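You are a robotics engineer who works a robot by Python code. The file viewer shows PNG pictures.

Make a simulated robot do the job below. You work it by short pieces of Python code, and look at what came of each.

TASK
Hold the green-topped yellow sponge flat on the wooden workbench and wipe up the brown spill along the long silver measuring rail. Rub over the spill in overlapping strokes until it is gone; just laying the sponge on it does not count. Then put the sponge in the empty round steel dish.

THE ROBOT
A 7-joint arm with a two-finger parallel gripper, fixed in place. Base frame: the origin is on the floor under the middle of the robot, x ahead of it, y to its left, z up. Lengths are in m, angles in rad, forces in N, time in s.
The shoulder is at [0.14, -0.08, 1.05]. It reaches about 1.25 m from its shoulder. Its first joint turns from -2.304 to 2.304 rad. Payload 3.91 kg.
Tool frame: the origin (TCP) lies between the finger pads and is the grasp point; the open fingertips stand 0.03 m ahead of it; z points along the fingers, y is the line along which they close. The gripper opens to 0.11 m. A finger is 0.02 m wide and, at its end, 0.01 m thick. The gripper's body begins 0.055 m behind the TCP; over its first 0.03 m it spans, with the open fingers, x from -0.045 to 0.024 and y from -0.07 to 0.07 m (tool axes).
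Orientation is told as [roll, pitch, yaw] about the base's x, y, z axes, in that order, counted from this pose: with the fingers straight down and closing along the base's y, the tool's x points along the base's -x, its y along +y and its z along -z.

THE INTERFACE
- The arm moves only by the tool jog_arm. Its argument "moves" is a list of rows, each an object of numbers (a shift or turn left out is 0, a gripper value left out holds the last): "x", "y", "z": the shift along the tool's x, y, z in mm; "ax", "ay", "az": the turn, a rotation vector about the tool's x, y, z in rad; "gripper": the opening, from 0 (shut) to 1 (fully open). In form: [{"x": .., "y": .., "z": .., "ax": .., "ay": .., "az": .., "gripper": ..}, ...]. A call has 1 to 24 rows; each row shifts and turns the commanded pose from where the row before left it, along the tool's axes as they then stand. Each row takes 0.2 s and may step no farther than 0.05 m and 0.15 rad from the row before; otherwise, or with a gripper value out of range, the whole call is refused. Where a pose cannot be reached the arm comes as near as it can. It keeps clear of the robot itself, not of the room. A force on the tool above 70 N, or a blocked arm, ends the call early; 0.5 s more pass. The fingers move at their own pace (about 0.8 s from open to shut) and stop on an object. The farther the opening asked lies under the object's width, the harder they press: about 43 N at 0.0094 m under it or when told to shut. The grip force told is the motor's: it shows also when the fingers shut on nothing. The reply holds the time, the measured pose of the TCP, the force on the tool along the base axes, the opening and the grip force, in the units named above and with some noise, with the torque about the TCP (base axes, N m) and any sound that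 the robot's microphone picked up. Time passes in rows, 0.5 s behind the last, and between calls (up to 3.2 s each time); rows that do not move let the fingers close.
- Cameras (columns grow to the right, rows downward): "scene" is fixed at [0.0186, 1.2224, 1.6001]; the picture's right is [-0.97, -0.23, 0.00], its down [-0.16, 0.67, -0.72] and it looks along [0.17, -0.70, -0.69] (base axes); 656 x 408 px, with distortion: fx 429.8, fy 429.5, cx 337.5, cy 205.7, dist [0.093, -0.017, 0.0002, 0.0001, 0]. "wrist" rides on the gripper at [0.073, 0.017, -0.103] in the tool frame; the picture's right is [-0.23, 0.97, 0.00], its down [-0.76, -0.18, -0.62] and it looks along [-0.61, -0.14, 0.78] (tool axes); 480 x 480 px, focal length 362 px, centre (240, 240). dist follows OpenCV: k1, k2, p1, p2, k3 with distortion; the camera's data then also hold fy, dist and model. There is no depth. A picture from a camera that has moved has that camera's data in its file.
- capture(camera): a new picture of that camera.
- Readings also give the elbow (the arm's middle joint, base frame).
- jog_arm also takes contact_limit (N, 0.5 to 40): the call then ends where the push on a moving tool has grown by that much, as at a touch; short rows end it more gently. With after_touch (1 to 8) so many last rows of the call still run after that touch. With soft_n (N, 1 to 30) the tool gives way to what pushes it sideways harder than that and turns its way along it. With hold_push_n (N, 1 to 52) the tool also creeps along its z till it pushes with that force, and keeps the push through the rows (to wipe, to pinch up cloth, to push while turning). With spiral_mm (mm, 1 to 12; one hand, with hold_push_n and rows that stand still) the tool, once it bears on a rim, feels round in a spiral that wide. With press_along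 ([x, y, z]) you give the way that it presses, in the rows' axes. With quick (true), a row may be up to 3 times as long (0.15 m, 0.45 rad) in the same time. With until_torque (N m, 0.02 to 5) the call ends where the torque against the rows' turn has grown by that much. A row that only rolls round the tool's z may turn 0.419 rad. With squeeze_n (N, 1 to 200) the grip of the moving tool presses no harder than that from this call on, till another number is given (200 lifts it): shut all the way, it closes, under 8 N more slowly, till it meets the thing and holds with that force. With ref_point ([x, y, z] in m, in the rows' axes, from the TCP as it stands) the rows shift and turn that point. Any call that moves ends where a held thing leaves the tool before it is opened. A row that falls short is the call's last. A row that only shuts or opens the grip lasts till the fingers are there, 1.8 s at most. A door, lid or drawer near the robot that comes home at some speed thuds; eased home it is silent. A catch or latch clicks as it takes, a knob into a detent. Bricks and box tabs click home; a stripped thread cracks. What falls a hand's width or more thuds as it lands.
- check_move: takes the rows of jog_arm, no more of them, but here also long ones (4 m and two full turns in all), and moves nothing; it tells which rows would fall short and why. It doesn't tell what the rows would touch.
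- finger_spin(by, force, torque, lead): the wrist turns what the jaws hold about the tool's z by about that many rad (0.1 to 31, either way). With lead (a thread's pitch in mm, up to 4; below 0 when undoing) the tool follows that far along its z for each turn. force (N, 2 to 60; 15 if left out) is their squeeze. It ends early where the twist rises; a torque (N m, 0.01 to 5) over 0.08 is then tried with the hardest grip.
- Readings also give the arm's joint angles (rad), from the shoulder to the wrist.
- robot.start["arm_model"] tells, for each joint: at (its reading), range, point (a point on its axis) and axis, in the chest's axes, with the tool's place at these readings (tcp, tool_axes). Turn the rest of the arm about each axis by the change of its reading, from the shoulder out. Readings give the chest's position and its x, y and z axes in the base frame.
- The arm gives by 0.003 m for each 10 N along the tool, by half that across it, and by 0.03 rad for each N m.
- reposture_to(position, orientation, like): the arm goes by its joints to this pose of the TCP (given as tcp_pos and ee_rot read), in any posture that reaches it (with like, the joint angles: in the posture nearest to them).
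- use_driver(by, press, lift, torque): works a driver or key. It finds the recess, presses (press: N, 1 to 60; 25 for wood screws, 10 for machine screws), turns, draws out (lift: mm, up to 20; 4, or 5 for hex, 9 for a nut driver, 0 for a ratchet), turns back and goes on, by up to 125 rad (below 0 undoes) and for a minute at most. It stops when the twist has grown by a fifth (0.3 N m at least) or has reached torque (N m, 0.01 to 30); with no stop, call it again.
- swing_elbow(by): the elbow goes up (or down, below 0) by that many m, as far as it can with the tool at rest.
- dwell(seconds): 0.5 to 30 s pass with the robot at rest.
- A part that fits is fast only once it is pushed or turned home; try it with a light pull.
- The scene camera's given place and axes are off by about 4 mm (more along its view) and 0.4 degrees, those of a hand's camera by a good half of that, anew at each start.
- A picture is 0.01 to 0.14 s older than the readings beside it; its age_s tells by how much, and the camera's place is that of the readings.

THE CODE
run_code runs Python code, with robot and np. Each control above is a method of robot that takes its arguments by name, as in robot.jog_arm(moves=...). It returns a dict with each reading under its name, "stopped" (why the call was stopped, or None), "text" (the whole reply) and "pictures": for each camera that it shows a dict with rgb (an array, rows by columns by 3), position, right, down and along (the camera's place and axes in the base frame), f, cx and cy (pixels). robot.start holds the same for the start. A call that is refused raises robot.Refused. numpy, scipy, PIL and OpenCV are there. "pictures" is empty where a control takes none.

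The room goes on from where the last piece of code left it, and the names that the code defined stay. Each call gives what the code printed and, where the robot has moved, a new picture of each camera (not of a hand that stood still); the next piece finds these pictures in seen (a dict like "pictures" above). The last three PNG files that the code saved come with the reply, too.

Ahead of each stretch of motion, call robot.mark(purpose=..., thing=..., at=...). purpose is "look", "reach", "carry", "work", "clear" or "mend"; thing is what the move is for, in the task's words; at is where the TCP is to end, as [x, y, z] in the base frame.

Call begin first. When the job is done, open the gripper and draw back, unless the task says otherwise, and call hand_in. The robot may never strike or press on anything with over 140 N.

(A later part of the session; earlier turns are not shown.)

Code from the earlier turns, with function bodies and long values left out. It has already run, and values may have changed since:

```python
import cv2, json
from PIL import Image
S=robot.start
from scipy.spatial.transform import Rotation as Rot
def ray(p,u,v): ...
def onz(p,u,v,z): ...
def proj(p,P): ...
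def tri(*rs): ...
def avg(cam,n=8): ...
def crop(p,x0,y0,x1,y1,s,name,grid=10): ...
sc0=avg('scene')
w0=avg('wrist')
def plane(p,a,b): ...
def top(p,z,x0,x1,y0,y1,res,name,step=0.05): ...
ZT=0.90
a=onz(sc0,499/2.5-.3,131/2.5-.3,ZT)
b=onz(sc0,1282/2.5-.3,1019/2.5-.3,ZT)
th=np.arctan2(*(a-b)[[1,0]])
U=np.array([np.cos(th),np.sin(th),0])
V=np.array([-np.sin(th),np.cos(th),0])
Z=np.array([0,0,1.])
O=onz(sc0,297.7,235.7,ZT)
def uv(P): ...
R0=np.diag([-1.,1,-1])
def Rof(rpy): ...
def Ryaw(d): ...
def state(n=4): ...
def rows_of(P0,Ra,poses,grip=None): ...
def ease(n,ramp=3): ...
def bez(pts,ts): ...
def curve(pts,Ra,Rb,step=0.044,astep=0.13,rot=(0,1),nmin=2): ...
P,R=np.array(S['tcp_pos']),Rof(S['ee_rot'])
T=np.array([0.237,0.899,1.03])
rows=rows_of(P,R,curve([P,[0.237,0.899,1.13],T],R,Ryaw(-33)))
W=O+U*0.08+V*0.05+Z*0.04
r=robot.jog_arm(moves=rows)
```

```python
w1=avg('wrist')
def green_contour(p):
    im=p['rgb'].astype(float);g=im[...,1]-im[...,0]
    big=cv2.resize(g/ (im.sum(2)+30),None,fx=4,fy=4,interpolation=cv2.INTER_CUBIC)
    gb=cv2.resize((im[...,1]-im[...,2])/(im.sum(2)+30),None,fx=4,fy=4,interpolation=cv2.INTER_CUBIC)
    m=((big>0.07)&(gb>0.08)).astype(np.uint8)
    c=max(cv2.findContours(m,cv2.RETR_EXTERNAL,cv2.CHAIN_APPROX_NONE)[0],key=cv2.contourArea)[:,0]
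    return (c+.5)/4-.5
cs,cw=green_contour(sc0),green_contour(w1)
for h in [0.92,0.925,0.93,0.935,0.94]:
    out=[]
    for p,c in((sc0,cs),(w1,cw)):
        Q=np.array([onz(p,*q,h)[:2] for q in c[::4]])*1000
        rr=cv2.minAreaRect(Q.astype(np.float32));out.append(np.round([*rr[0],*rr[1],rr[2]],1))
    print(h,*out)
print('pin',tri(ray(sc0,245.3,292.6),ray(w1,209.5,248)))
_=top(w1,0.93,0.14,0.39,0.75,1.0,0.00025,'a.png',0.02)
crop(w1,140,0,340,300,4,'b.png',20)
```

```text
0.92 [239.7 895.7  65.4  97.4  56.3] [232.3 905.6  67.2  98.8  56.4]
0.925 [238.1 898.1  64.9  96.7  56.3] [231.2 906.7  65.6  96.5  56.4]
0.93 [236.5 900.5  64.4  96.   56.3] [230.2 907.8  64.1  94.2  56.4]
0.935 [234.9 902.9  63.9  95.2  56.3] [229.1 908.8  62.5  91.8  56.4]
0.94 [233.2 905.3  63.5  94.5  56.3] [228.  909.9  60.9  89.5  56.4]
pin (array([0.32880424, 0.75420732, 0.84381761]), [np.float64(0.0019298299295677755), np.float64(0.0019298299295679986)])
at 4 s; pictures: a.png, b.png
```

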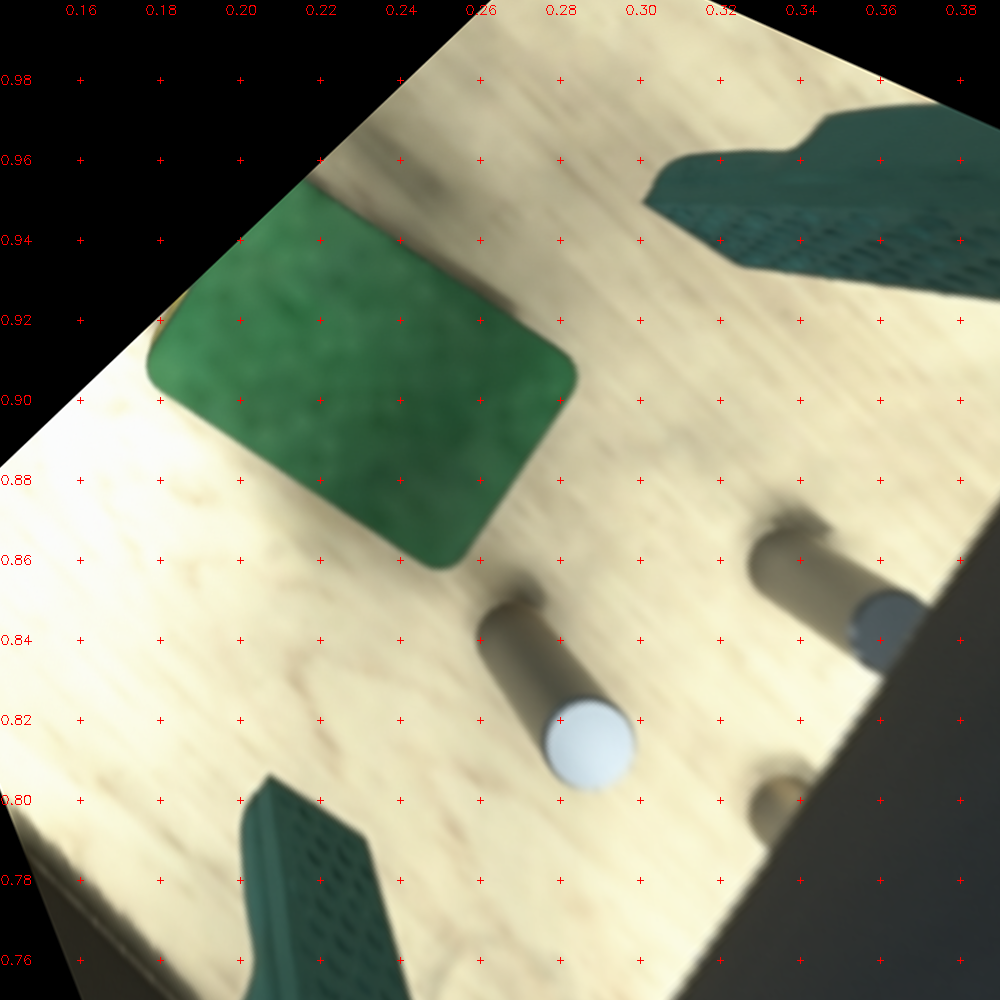

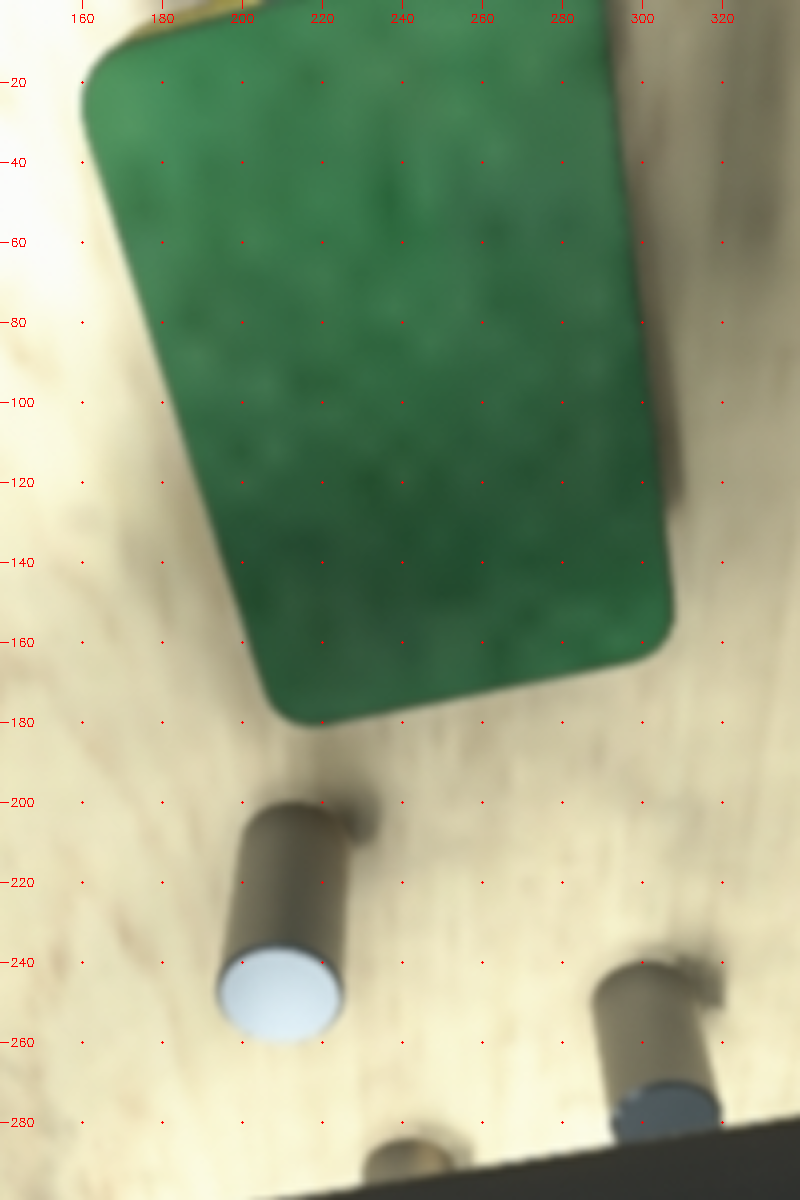

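```python
P1,R1=np.array(r['tcp_pos']),Rof(r['ee_rot'])
print(R1.T@(w1['position']-P1),R1.T@w1['right'],R1.T@w1['down'],R1.T@w1['along'])
tips=[P1+R1@np.array([x,y,0.03]) for y in(-.055,.055) for x in(.01,-.01)]
print(proj(w1,tips))
def over(p,x0,y0,x1,y1,s,name,polys,closed=True):
    im=cv2.resize(p['rgb'][y0:y1,x0:x1],None,fx=s,fy=s,interpolation=cv2.INTER_CUBIC).copy()
    for Q,c in polys:
        q=((proj(p,Q)-[x0,y0]+.5)*s).round().astype(np.int32);cv2.polylines(im,[q],closed,c,1,cv2.LINE_AA)
    Image.fromarray(im).save(name)
F=[([P1+R1@np.array([x,y,z]) for x,z in[(.01,-.02),(.01,.03),(-.01,.03),(-.01,-.02)]],(255,0,0)) for y in(-.055,.055)]
over(w1,40,100,480,330,3,'a.png',F)
def rect(c,yaw,L,Wd,z):
    a=np.radians(yaw);e=np.array([np.cos(a),np.sin(a)]);f=np.array([-np.sin(a),np.cos(a)])
    return [np.r_[np.array(c[:2])+e*i*L/2+f*j*Wd/2,z] for i,j in[(1,1),(1,-1),(-1,-1),(-1,1)]]
over(sc0,215,305,300,395,12,'b.png',[(rect([.2375,.899],-33.7,.0962,.0647,z),c) for z,c in[(.927,(255,0,0)),(.902,(0,0,255)),(.897,(255,0,255))]])
```

```text
[ 0.07222573  0.01591371 -0.10275216] [-2.28402947e-01  9.73563813e-01  1.61910806e-04] [-0.7608951  -0.17847129 -0.62384368] [-0.60733495 -0.14261204  0.78159786]
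[[109.15213026 185.53289646]
 [128.95222536 223.21056171]
 [379.23827655 126.97032656]
 [378.98719307 173.44069763]]
at 4 s; pictures: a.png, b.png
```

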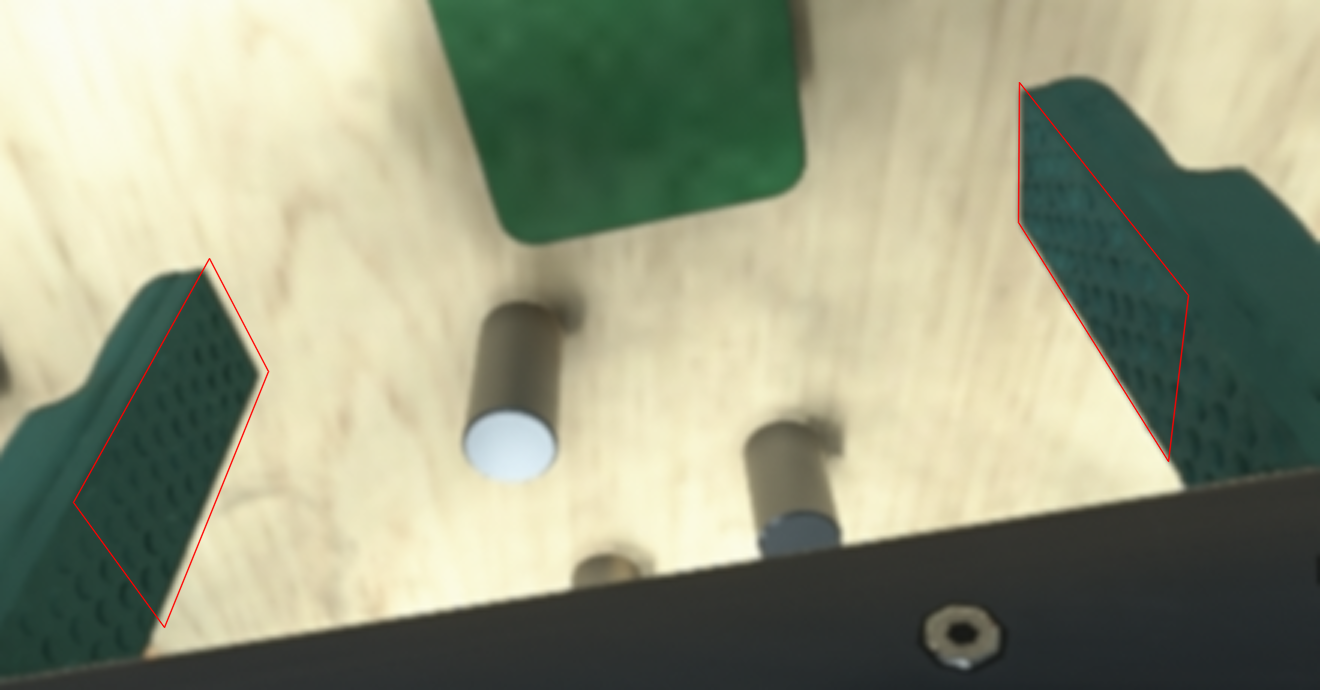

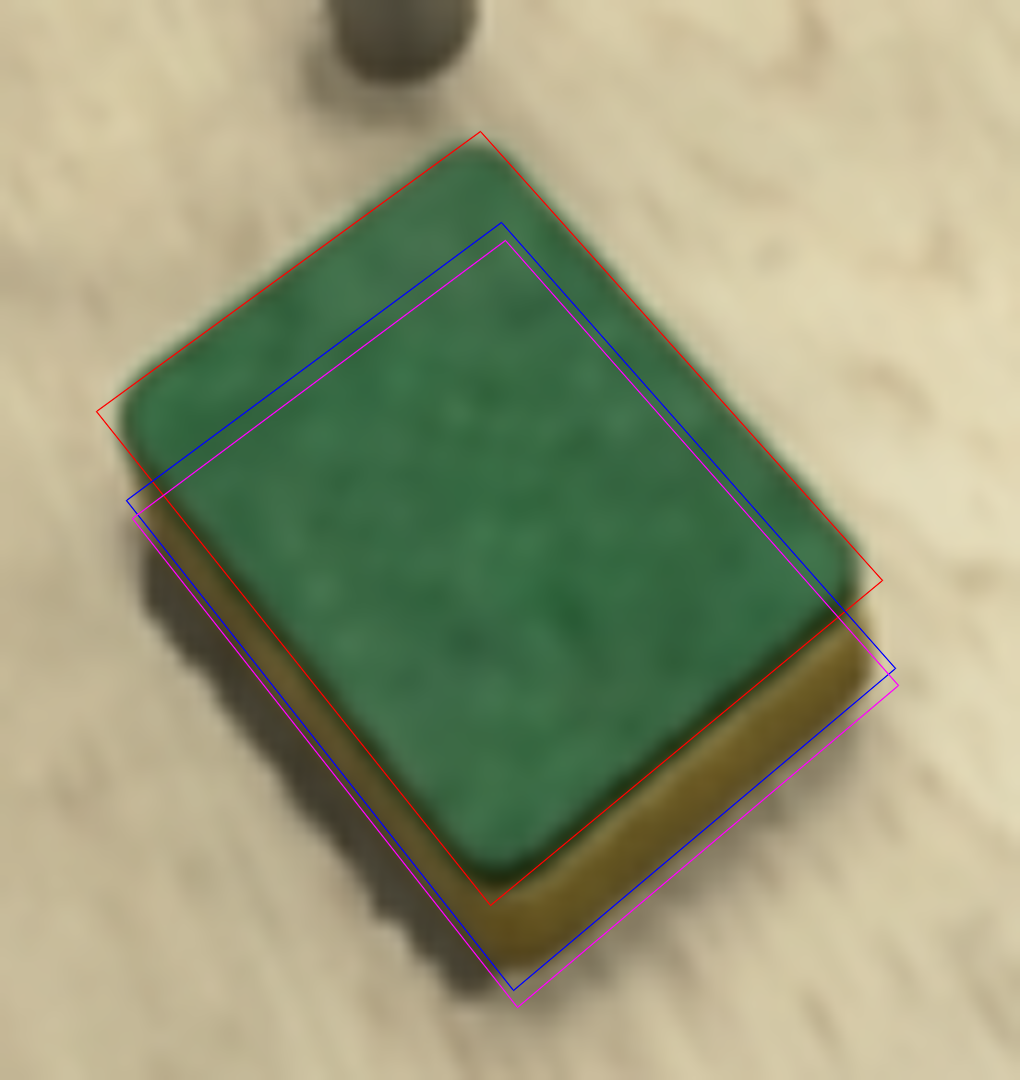

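```python
def pose(r): return np.array(r['tcp_pos']),Rof(r['ee_rot'])
G=np.array([0.2308,0.907,0.940])
rows=rows_of(T,Ryaw(-33),curve([T,[G[0],G[1],0.99],G],Ryaw(-33),Ryaw(-33.6),step=0.025))
r=robot.jog_arm(moves=rows);print(r['text'])
w2=avg('wrist');cw2=green_contour(w2)
a=np.radians(-33.6);E=np.array([[np.cos(a),np.sin(a)],[-np.sin(a),np.cos(a)]])
for h in [0.92,0.924,0.928,0.932,0.936]:
    out=[]
    for p,c in((w1,cw),(w2,cw2)):
        Q=(np.array([onz(p,*q,h)[:2] for q in c[::4]])-G[:2])@E.T*1000
        out.append(np.round([Q[:,0].min(),Q[:,0].max(),Q[:,1].min(),Q[:,1].max(),np.ptp(Q[:,1])],1))
    print(h,*out)
```

```text
clock: 5.5
tcp_pos: [0.231, 0.9066, 0.9415]
ee_rot: [0.001, 0.002, -0.589]
force: [0.9, -0.3, 0.3]
moment: [-0.03, 0.01, -0.01]
opening: 0.11
grip_force: 0.0
joint angles: [-1.396, 1.105, 0.225, 0.785, -0.209, 1.265, 2.15]
elbow: [0.2177, 0.4187, 1.2548]
joints allow a turn about the tool's z of: [1.047, -5.411]
chest position: [0.1399, -0.0, 1.0492]
chest axes: [[1.0, 0.0, 0.0], [0.0, 1.0, -0.0001], [0.0, 0.0001, 1.0]]
0.92 [-47.4  51.4 -33.9  33.3  67.2] [-47.   56.2 -35.4  34.5  69.9]
0.924 [-47.6  49.3 -33.1  32.9  66. ] [-47.8  52.1 -33.7  33.9  67.6]
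0.928 [-47.9  47.2 -32.2  32.5  64.7] [-48.5  47.9 -32.   33.3  65.3]
0.932 [-48.2  45.  -31.3  32.1  63.5] [-49.3  43.8 -30.3  32.8  63.1]
0.936 [-48.4  42.9 -30.5  31.7  62.2] [-50.1  39.7 -28.6  32.2  60.8]
at 6 s; pictures: scene, wrist
```

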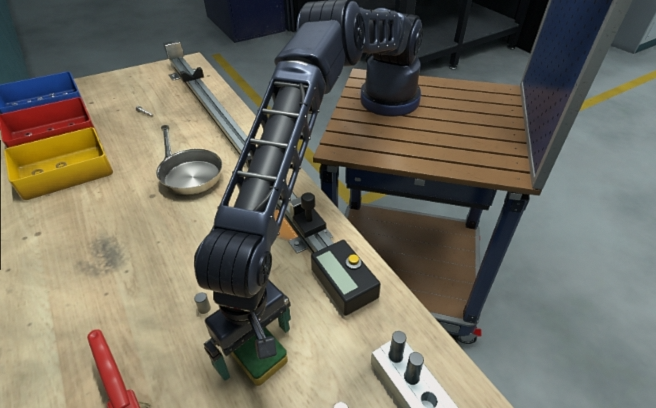

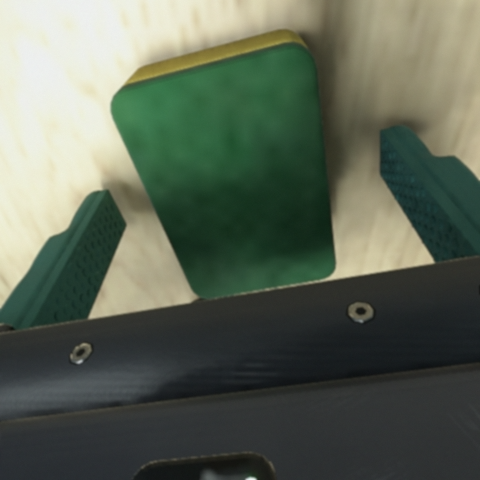

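```python
r=robot.jog_arm(moves=[dict(gripper=0)],squeeze_n=30);print(r['text'])
w3=avg('wrist')
crop(w3,80,0,400,320,3,'a.png',20)
```

```text
clock: 8.9
tcp_pos: [0.2321, 0.9063, 0.9406]
ee_rot: [0.001, 0.002, -0.589]
force: [-0.7, 0.9, 2.9]
mean force: [-0.14, 0.24, 0.64]
moment: [-0.03, 0.0, -0.01]
opening: 0.0246
grip_force: 17.8
joint angles: [-1.396, 1.107, 0.225, 0.784, -0.209, 1.267, 2.15]
elbow: [0.2177, 0.4187, 1.2548]
joints allow a turn about the tool's z of: [1.047, -5.411]
chest position: [0.1399, -0.0001, 1.0492]
chest axes: [[1.0, 0.0, 0.0], [0.0, 1.0, 0.0], [0.0, 0.0, 1.0]]
at 9 s; pictures: scene, wrist, a.png
```

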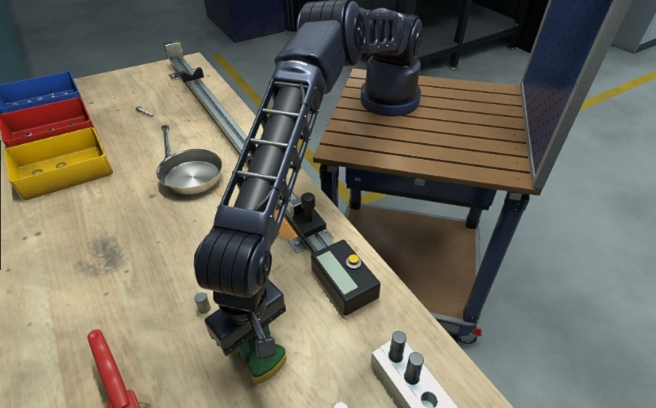

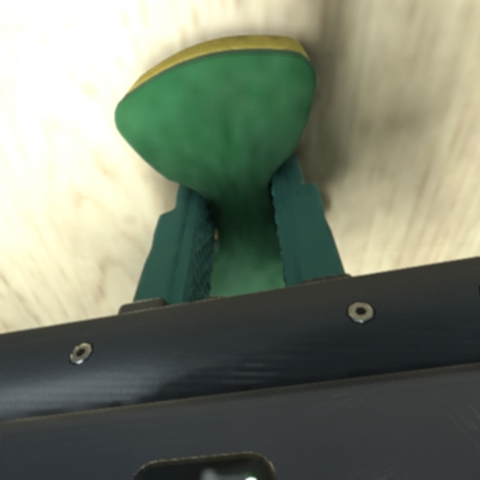

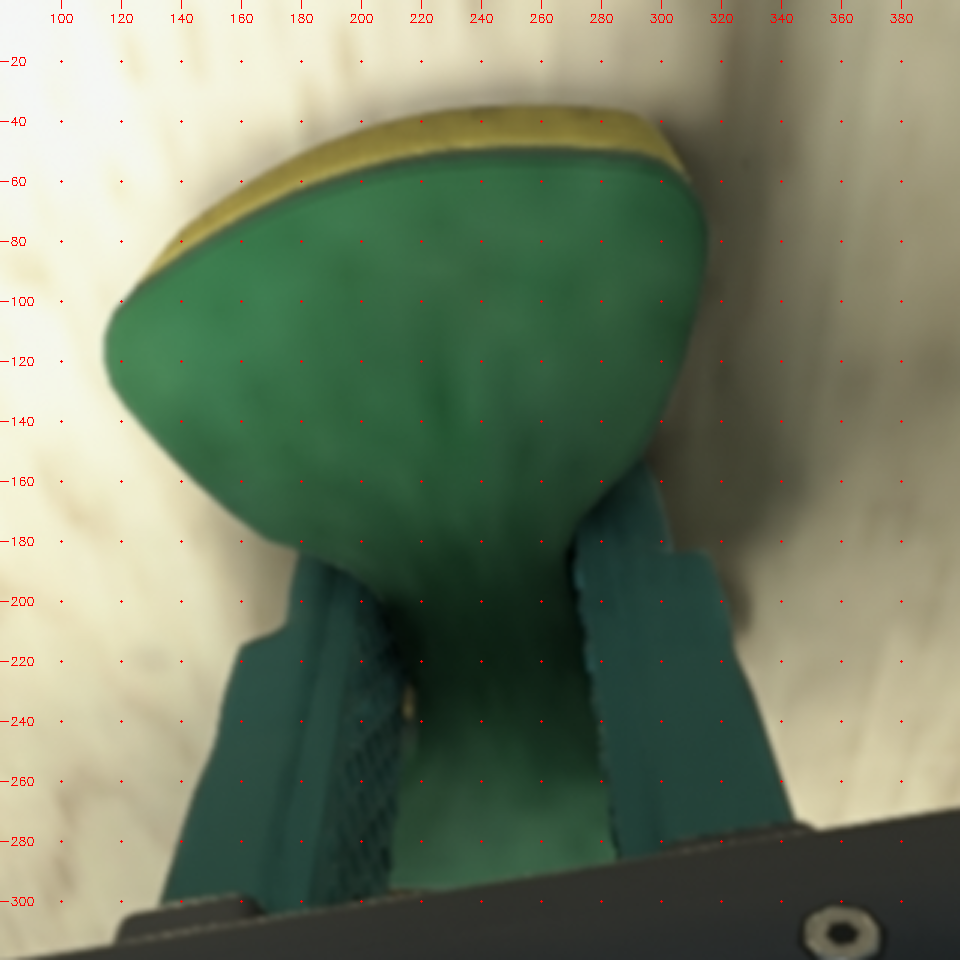

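```python
OFF=np.array([-0.006,0.007,0])
Oe=O+OFF;Oe[2]=0.899
H=Oe+U*0.125+V*0.075;H[2]=1.02
P,R=pose(r);R=Ryaw(-33.6)
ps=curve([P,P+Z*0.12,P+Z*0.13+[0,-0.02,0],H+Z*0.04+[-0.04,0.07,0],H],R,Ryaw(45),rot=(0.12,0.97))
for q,_ in ps:print(q.round(3))
rows=rows_of(P,R,ps,grip=0.33)
print(robot.check_move(moves=rows)['text'])
robot.mark(purpose='carry',thing='sponge to the brown spill',at=[float(H[0]),float(H[1]),0.94])
r=robot.jog_arm(moves=rows);print(r['text'])
w4=avg('wrist');r4=r
Image.fromarray(w4['rgb']).resize((1200,1200),Image.BICUBIC).save('a.png')
```

```text
[0.232 0.906 0.948]
[0.232 0.906 0.966]
[0.233 0.902 0.995]
[0.238 0.89  1.024]
[0.248 0.866 1.043]
[0.261 0.838 1.051]
[0.275 0.81  1.055]
[0.289 0.781 1.056]
[0.303 0.752 1.054]
[0.317 0.723 1.052]
[0.332 0.695 1.048]
[0.347 0.667 1.043]
[0.361 0.639 1.037]
[0.374 0.614 1.029]
[0.383 0.599 1.023]
[0.386 0.594 1.02 ]
every row is in reach
clock: 12.5
tcp_pos: [0.3859, 0.5942, 1.0207]
ee_rot: [0.005, -0.001, 0.781]
force: [-0.7, -0.2, 0.4]
moment: [-0.04, 0.01, 0.01]
opening: 0.0382
grip_force: 8.7
joint angles: [-0.808, 0.562, 0.557, 1.745, -0.354, 0.934, 0.728]
elbow: [0.3459, 0.1665, 1.4862]
joints allow a turn about the tool's z of: [3.316, -4.363]
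chest position: [0.1399, -0.0001, 1.0492]
chest axes: [[1.0, 0.0, 0.0], [0.0, 1.0, 0.0], [0.0, 0.0, 1.0]]
at 13 s; pictures: scene, wrist, a.png
```

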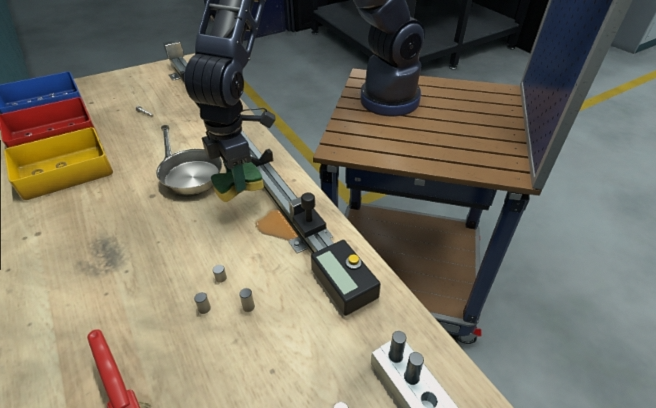

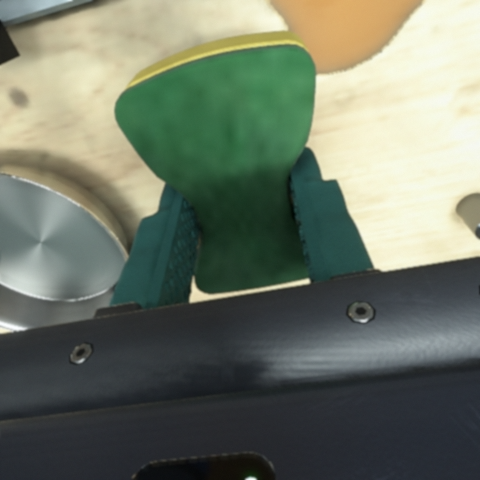

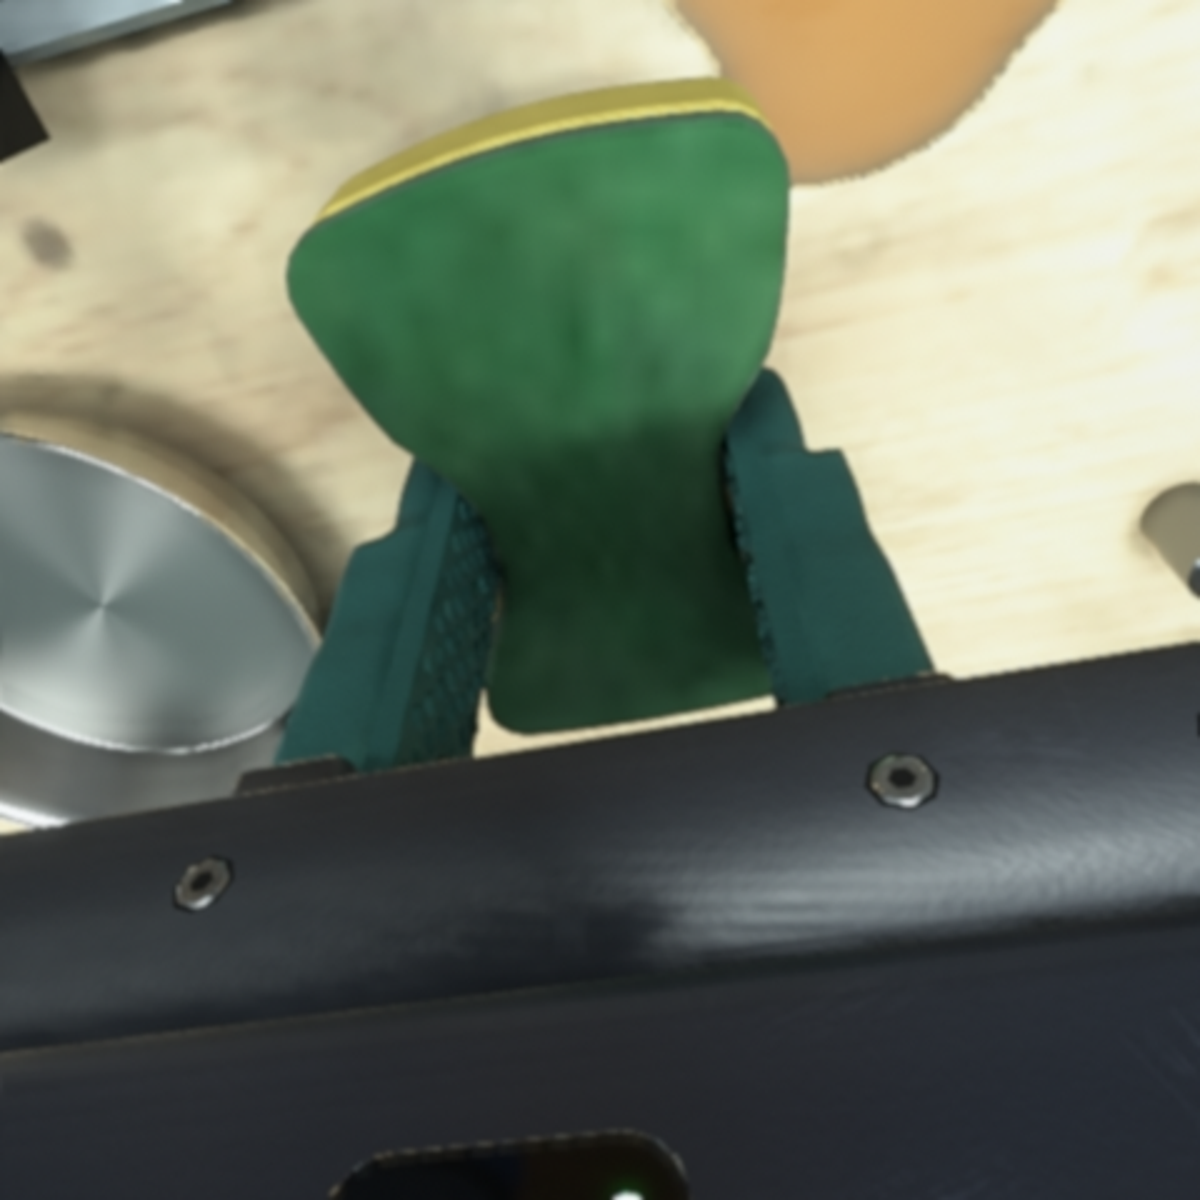

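```python
from scipy.optimize import least_squares
ZT=0.899
print('pan',onz(w4,40.3,242.5,ZT+.003),onz(sc0,192.3,176.7,ZT+.003),tri(ray(w4,40.3,242.5),ray(sc0,192.3,176.7)))
print('knot',onz(w4,18.5,97,ZT),onz(sc0,236.2,176.2,ZT),tri(ray(w4,18.5,97),ray(sc0,236.2,176.2)))
# correspondences: (scene px, world)
corr=[((192.3,176.7),onz(w4,40.3,242.5,ZT+.003),.7),((236.2,176.2),onz(w4,18.5,97,ZT),.6),(proj(sc0,[.2368,.9000,.929])[0],np.array([.2306,.9074,.929]),.6)]
def adj(p,x):
    q=dict(p);Q=Rot.from_rotvec(x[3:]).as_matrix();q['position']=p['position']+x[:3]
    for k in('right','down','along'):q[k]=Q@p[k]
    return q
def res(x):
    q=adj(sc0,x);return np.r_[np.concatenate([(proj(q,W)[0]-px)/s for px,W,s in corr]),x[:3]/0.005,x[3:]/0.007]
sol=least_squares(res,np.zeros(6));print(sol.x,sol.fun.round(2));XS=sol.x
scA=adj(sc0,XS)
a=onz(scA,499/2.5-.3,131/2.5-.3,ZT);b=onz(scA,1282/2.5-.3,1019/2.5-.3,ZT)
th=np.arctan2(*(a-b)[[1,0]]); U=np.array([np.cos(th),np.sin(th),0]);V=np.array([-np.sin(th),np.cos(th),0])
O=onz(scA,297.7,235.7,ZT);print(np.degrees(th),O)
def topuv(p,h,u0,u1,v0,v1,res,step=0.02):
    us=np.arange(u0,u1,res);vs=np.arange(v1,v0,-res);A,B=np.meshgrid(us,vs)
    Pw=O+A.reshape(-1,1)*U+B.reshape(-1,1)*V+Z*h;q=proj(p,Pw).astype(np.float32)
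    im=cv2.remap(p['rgb'],q[:,0].reshape(A.shape),q[:,1].reshape(A.shape),cv2.INTER_CUBIC)
    if step:
     for x in np.arange(np.ceil(u0/step)*step,u1,step):
        c=int(round((x-u0)/res));cv2.putText(im,'%d'%round(x*1000),(c-12,14),0,.45,(255,0,0),1)
        for y in np.arange(np.ceil(v0/step)*step,v1,step):
            rr=int(round((v1-y)/res));cv2.drawMarker(im,(c,rr),(255,0,0),0,6);cv2.putText(im,'%d'%round(y*1000),(0,rr+4),0,.45,(255,0,0),1)
    return im
Image.fromarray(np.vstack([topuv(p,0,-.12,.40,-.06,.24,.0004) for p in(scA,w4)])).save('a.png')
print('tcp',uv(np.array(r4['tcp_pos'])))
Image.fromarray(topuv(w4,r4['tcp_pos'][2]-0.0118-ZT,.06,.2,0,.14,.0002,0.01)).save('b.png')
for h in(.02,.023,.025,.028):print(h,uv(onz(scA,263.5,180,ZT+h)),uv(onz(w4,8,22,ZT+h)),uv(onz(w4,70,0,ZT+h)))
```

```text
pan [0.55499016 0.51532061 0.902     ] [0.56509456 0.49279053 0.902     ] (array([0.54450983, 0.51650451, 0.91951212]), [np.float64(0.005614076621574598), np.float64(0.00561407662157462)])
knot [0.44955889 0.4775608  0.899     ] [0.46234371 0.46212907 0.899     ] (array([0.44553944, 0.48298253, 0.91620262]), [np.float64(0.005025715203458462), np.float64(0.005025715203458498)])
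[-0.00072059 -0.00034604 -0.00172593  0.00719832  0.00746068  0.00329644] [-2.37  1.53  2.26 -0.53 -0.09 -0.49 -0.14 -0.07 -0.35  1.03  1.07  0.47]
-44.63031423937524 [0.24457604 0.63336829 0.899     ]
tcp [0.1281 0.0714 0.1217]
0.02 [ 0.1853 -0.0073  0.02  ] [ 0.226  -0.0024  0.02  ] [ 0.1922 -0.0033  0.02  ]
0.023 [ 0.182  -0.0061  0.023 ] [ 0.2243 -0.0024  0.023 ] [ 0.191  -0.0033  0.023 ]
0.025 [ 0.1798 -0.0053  0.025 ] [ 0.2232 -0.0024  0.025 ] [ 0.1902 -0.0033  0.025 ]
0.028 [ 0.1764 -0.0041  0.028 ] [ 0.2215 -0.0024  0.028 ] [ 0.189  -0.0033  0.028 ]
at 13 s; pictures: a.png, b.png
```

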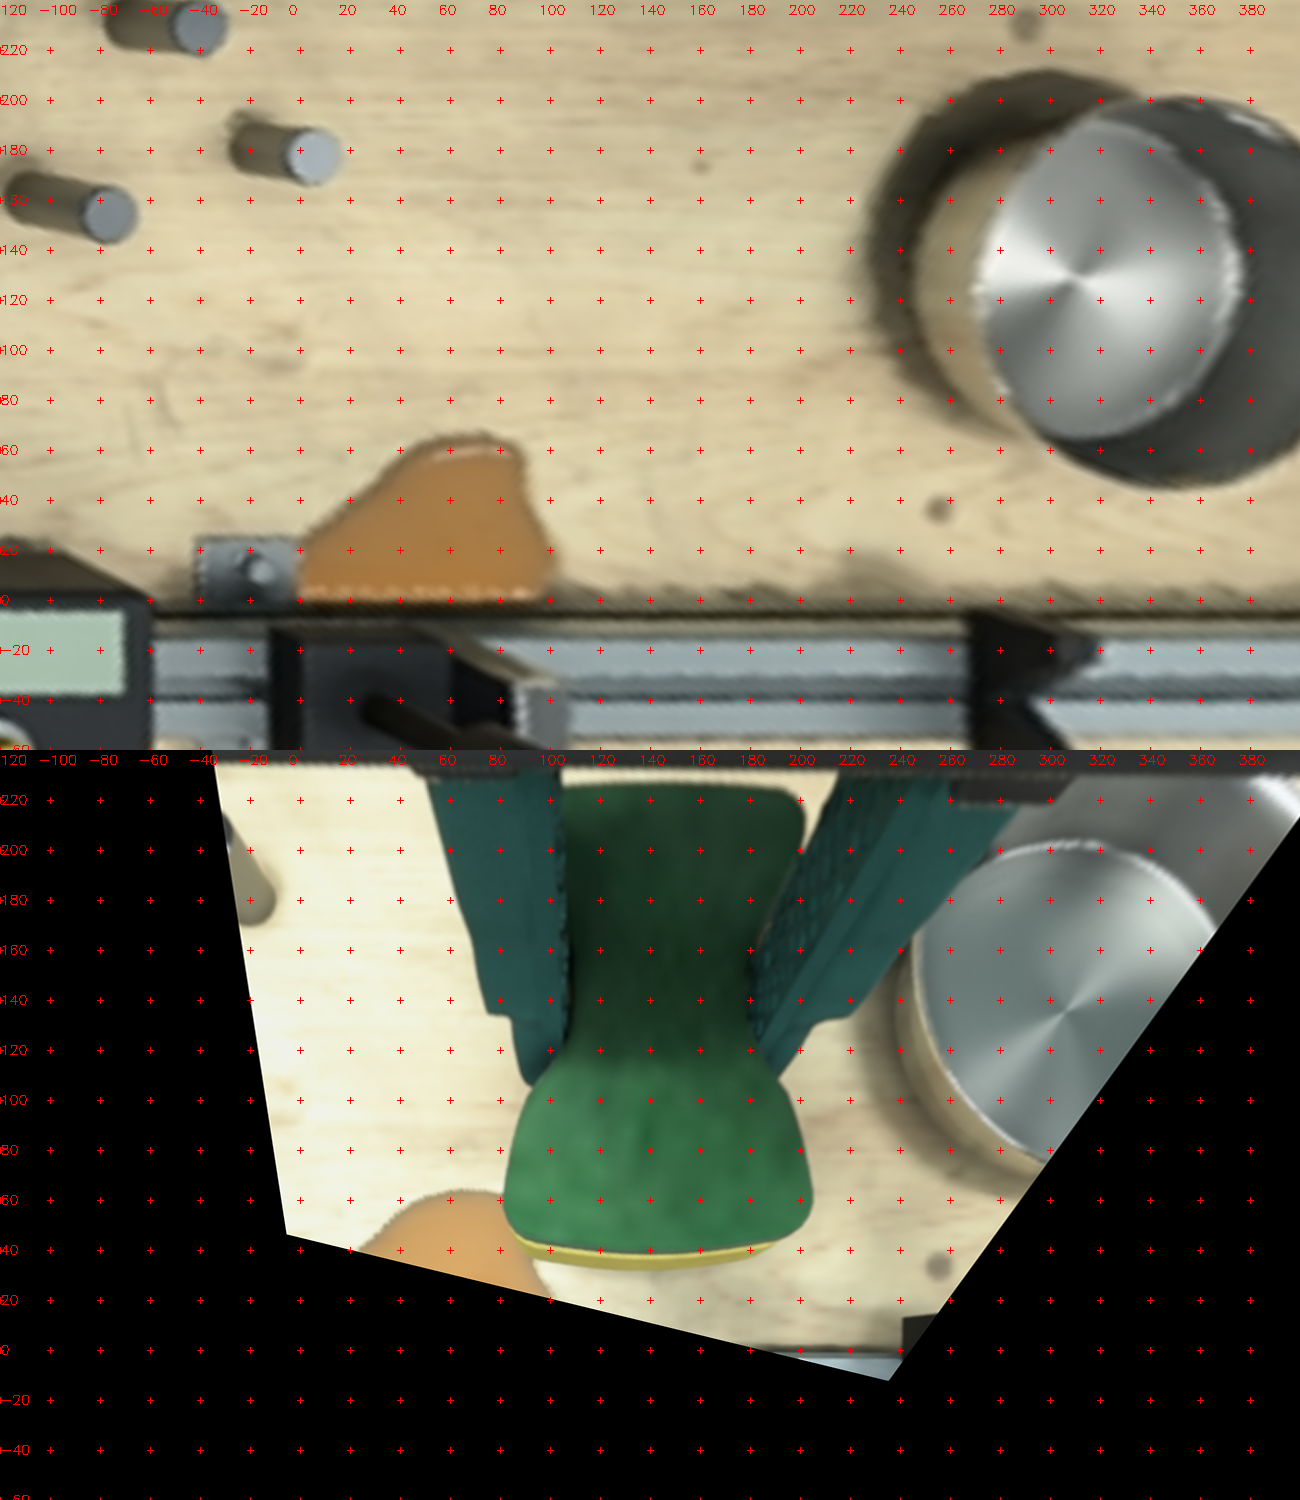

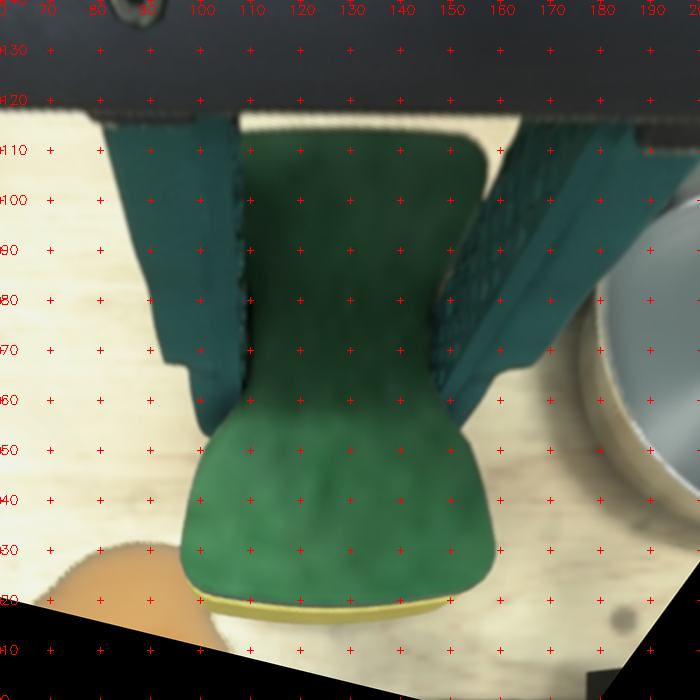

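```python
def res(x):
    q=adj(sc0,x[:6]);c=[((192.3,176.7),onz(w4,40.3,242.5,ZT+x[6]),.7)]+corr[1:]
    return np.r_[np.concatenate([(proj(q,W)[0]-px)/s for px,W,s in c]),x[:3]/0.005,x[3:6]/0.007]
sol=least_squares(res,np.zeros(7));print(sol.x,sol.fun.round(2));XS=sol.x[:6];HP=sol.x[6]
scA=adj(sc0,XS)
a=onz(scA,499/2.5-.3,131/2.5-.3,ZT);b=onz(scA,1282/2.5-.3,1019/2.5-.3,ZT)
th=np.arctan2(*(a-b)[[1,0]]); U=np.array([np.cos(th),np.sin(th),0]);V=np.array([-np.sin(th),np.cos(th),0])
O=onz(scA,297.7,235.7,ZT);print(np.degrees(th),O)
PAN=onz(w4,40.3,242.5,ZT+HP);print(PAN,uv(PAN))
for h in(.02,.025,.028):print(h,uv(onz(scA,263.5,180,ZT+h)),uv(onz(w4,8,22,ZT+h)),uv(onz(w4,70,0,ZT+h)))
CT=np.array([0.0728,0.0170,-0.1033]);
MC=np.array([[-.2284,.9736,0],[-.7609,-.1785,-.6238],[-.6073,-.1426,.7816]])
def tcp_from(p):
    Rw=np.array([p['right'],p['down'],p['along']]).T@MC;return p['position']-Rw@CT,Rw
for p in(w0,w1,w2,w3,w4):print(tcp_from(p)[0].round(4))
def W3(u,v,z):return np.r_[(O+U*u+V*v)[:2],z]
RW=Ryaw(np.degrees(th)+90)
P,R=tcp_from(w4);print(uv(P),uv(H))
L=W3(0.128,0.056,0.9415)
robot.mark(purpose='carry',thing='sponge to the brown spill',at=L.tolist())
r=robot.jog_arm(moves=rows_of(P,R,curve([P,L+Z*0.04,L],R,RW,step=0.022)));print(r['text'])
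w5=avg('wrist');s5=adj(avg('scene'),XS);print(uv(tcp_from(w5)[0]))
crop(w5,0,0,480,320,3,'a.png',20)
crop(s5,190,140,340,270,8,'b.png',0)
Image.fromarray(topuv(w5,.028,.04,.24,-.03,.12,.0002,0.01)).save('c.png')
```

```text
[-0.00086843  0.00088447 -0.00274507  0.00671325  0.00397147 -0.00303361
  0.01324146] [-0.12 -0.16  0.31  0.44 -0.11 -0.09 -0.17  0.18 -0.55  0.96  0.57 -0.43]
-45.08037830573112 [0.24313257 0.63276238 0.899     ]
[0.54419204 0.51709775 0.91224146] [0.2945 0.1315 0.0132]
0.02 [ 0.1859 -0.0072  0.02  ] [0.2266 0.0008 0.02  ] [ 0.1928 -0.0004  0.02  ]
0.025 [ 0.1803 -0.0053  0.025 ] [0.2238 0.0008 0.025 ] [ 0.1908 -0.0004  0.025 ]
0.028 [ 0.1769 -0.0041  0.028 ] [0.2221 0.0008 0.028 ] [ 0.1896 -0.0004  0.028 ]
[-0.1644  0.547   1.1208]
[0.2382 0.8977 1.0295]
[0.2321 0.9066 0.9399]
[0.2331 0.9052 0.9405]
[0.3856 0.5934 1.0193]
[0.1285 0.0731 0.1203] [0.1287 0.0735 0.121 ]
clock: 14.1
tcp_pos: [0.3743, 0.5815, 0.9433]
ee_rot: [-0.004, 0.005, 0.782]
force: [0.7, 0.3, 1.7]
moment: [0.03, 0.01, -0.01]
opening: 0.0383
grip_force: 7.9
joint angles: [-0.852, 0.625, 0.506, 1.82, -0.407, 0.806, 0.784]
elbow: [0.3538, 0.1949, 1.4666]
joints allow a turn about the tool's z of: [3.491, -4.363]
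chest position: [0.1399, -0.0001, 1.0492]
chest axes: [[1.0, 0.0, 0.0], [0.0, 1.0, 0.0], [0.0, 0.0, 1.0]]
[0.1296 0.0553 0.0431]
at 14 s; pictures: scene, wrist, a.png, b.png, c.png
```

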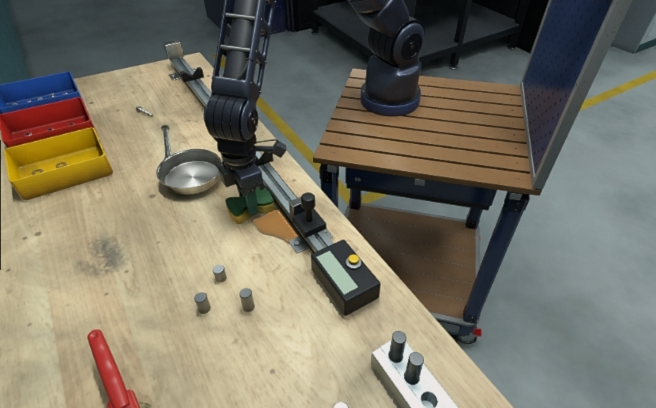

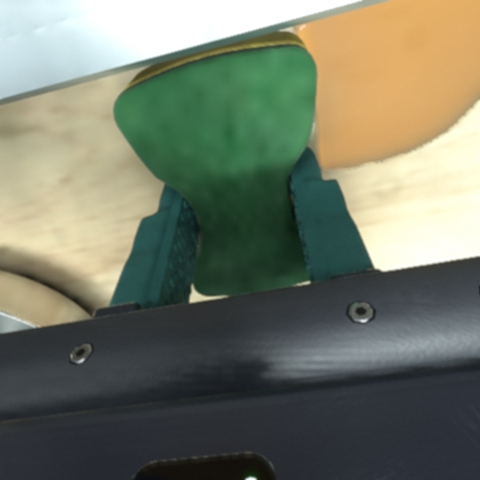

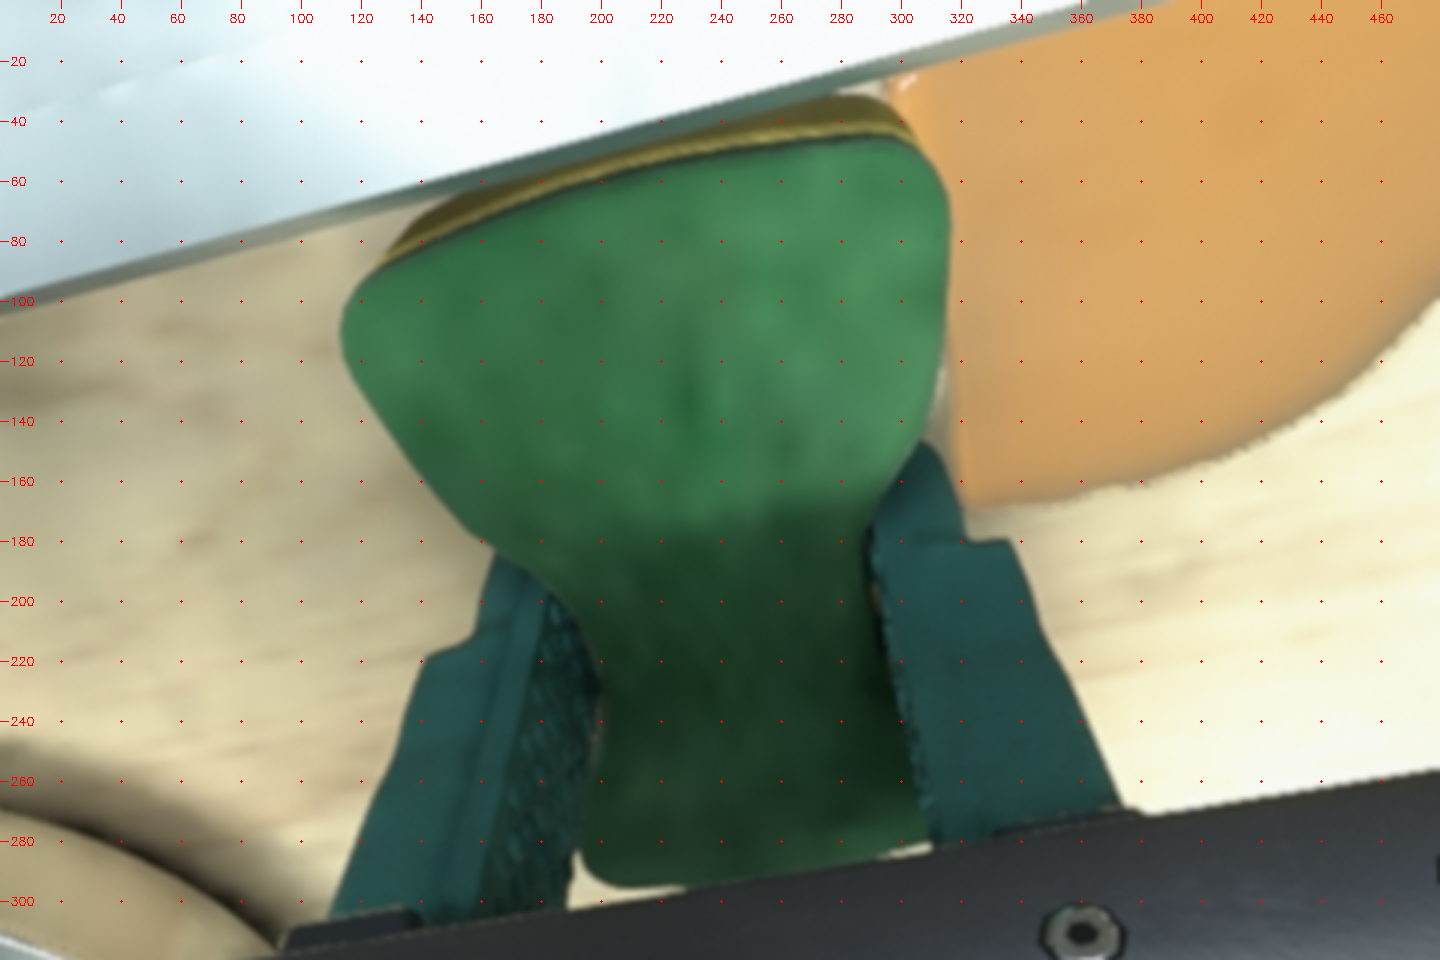

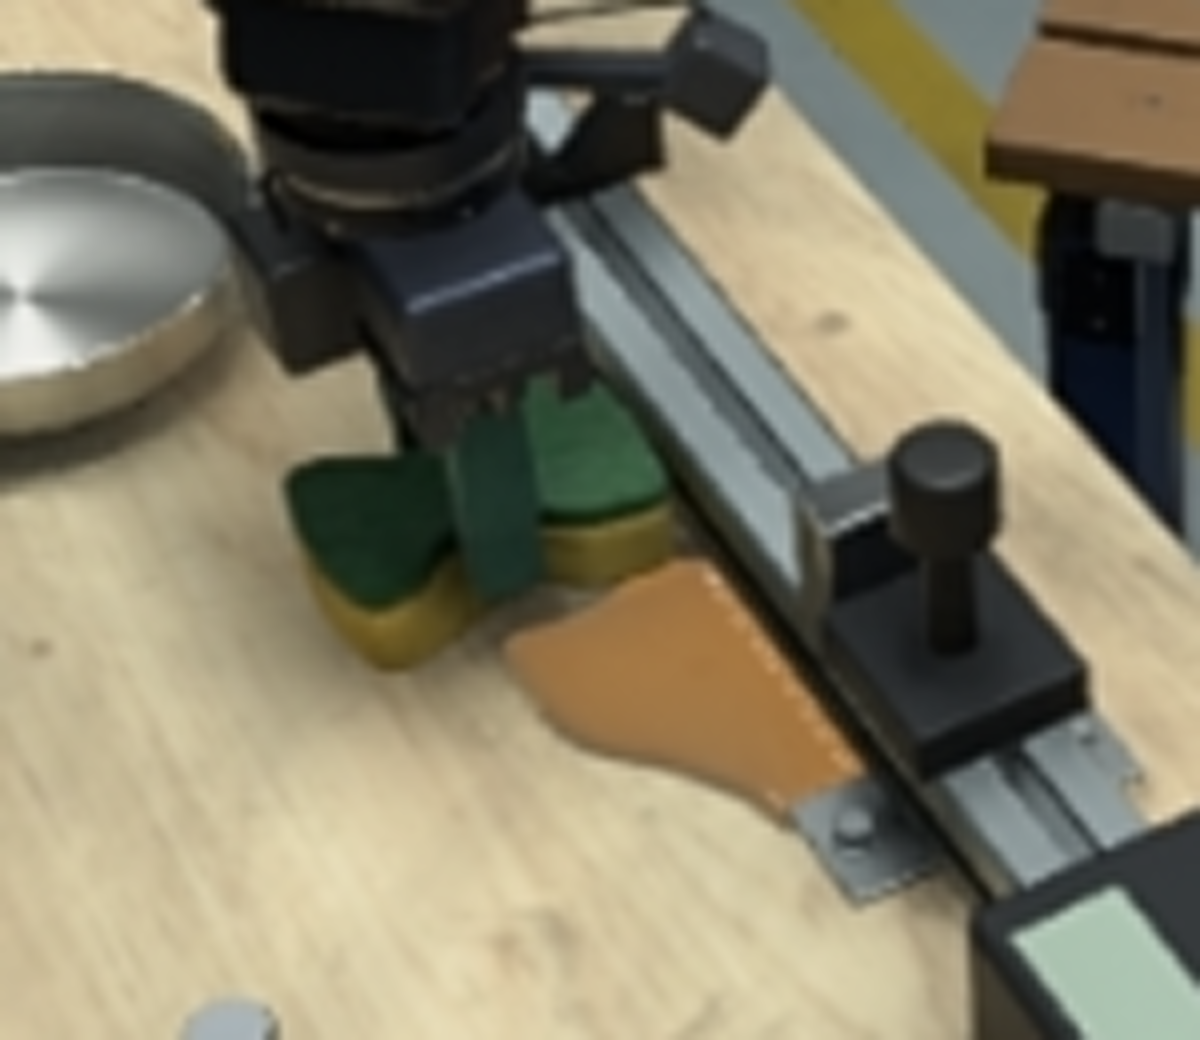

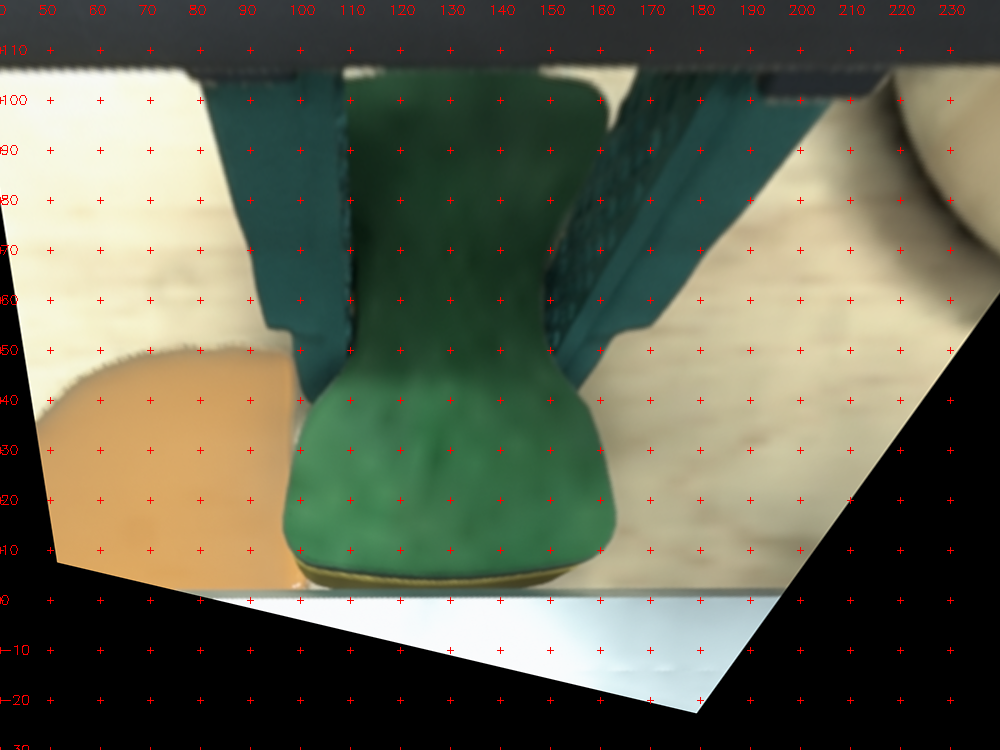

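```python
def cambox(w,a=0.012,b=0.012,d0=-0.003,d1=-0.027):
    c=lambda i,j,d:w['position']+w['right']*i*a+w['down']*j*b+w['along']*d
    sq=[(1,1),(1,-1),(-1,-1),(-1,1)]
    return [([c(i,j,d) for i,j in sq],(255,0,0)) for d in(d0,d1)]+[([c(i,j,d0),c(i,j,d1)],(255,0,0)) for i,j in sq]
def fing(w,op):
    P,R=tcp_from(w);return [([P+R@np.array([x,y,z]) for x,z in[(.01,-.02),(.01,.03),(-.01,.03),(-.01,-.02)]],(255,255,0)) for y in(op/2+.01,)]
P5,R5=tcp_from(w5)
c5=green_contour(w5);sp5=np.array([onz(w5,*q,P5[2]-0.0125) for q in c5[::20]])
over(s5,200,130,330,260,9,'a.png',cambox(w5)+fing(w5,0.038)+[(sp5,(255,0,255))])
over(scA,560,80,630,140,10,'b.png',cambox(w0))
print(min(np.array(q[0])[:,2].min() for q in cambox(w5))-ZT, uv(w5['position']))
Image.fromarray(np.vstack([topuv(p,0,-.08,.2,-.06,.09,.00025,0.01) for p in(scA,w5)])).save('c.png')
for nm,px,hs in [('rail top near',(263.5,180),[.025,.03,.035,.04]),('rail top far',(283,180),[.025,.03,.035,.04]),('stem base',(308.5,219),[.045,.05,.055,.06]),('knob top',(307.5,196.3),[.11,.12,.13]),('car corner top',(304.5,232),[.045,.05,.055,.06]),('car corner bot',(304.8,237.3),[.03,.035,.04]),('car corner far',(325,223),[.045,.05,.055,.06]),('jaw top',(293,205.5),[.07,.08,.09])]:
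    print(nm,[uv(onz(scA,*px,ZT+h)).tolist() for h in hs])
```

```text
0.14141480000000017 [ 0.1118 -0.017   0.1466]
rail top near [[0.1803, -0.0053, 0.025], [0.1746, -0.0033, 0.03], [0.169, -0.0014, 0.035], [0.1634, 0.0006, 0.04]]
rail top far [[0.156, -0.0449, 0.025], [0.1506, -0.0426, 0.03], [0.1452, -0.0404, 0.035], [0.1397, -0.0381, 0.04]]
stem base [[-0.0073, -0.025, 0.045], [-0.0116, -0.0229, 0.05], [-0.016, -0.0207, 0.055], [-0.0204, -0.0185, 0.06]]
knob top [[-0.0072, -0.0261, 0.11], [-0.0169, -0.0212, 0.12], [-0.0266, -0.0164, 0.13]]
car corner top [[-0.0355, -0.0, 0.045], [-0.0397, 0.0019, 0.05], [-0.0438, 0.0039, 0.055], [-0.048, 0.0059, 0.06]]
car corner bot [[-0.0365, 0.0006, 0.03], [-0.0405, 0.0026, 0.035], [-0.0446, 0.0045, 0.04]]
car corner far [[-0.0356, -0.0488, 0.045], [-0.0398, -0.0464, 0.05], [-0.0439, -0.0441, 0.055], [-0.0481, -0.0418, 0.06]]
jaw top [[0.0225, -0.0057, 0.07], [0.013, -0.0015, 0.08], [0.0034, 0.0027, 0.09]]
at 14 s; pictures: a.png, b.png, c.png
```

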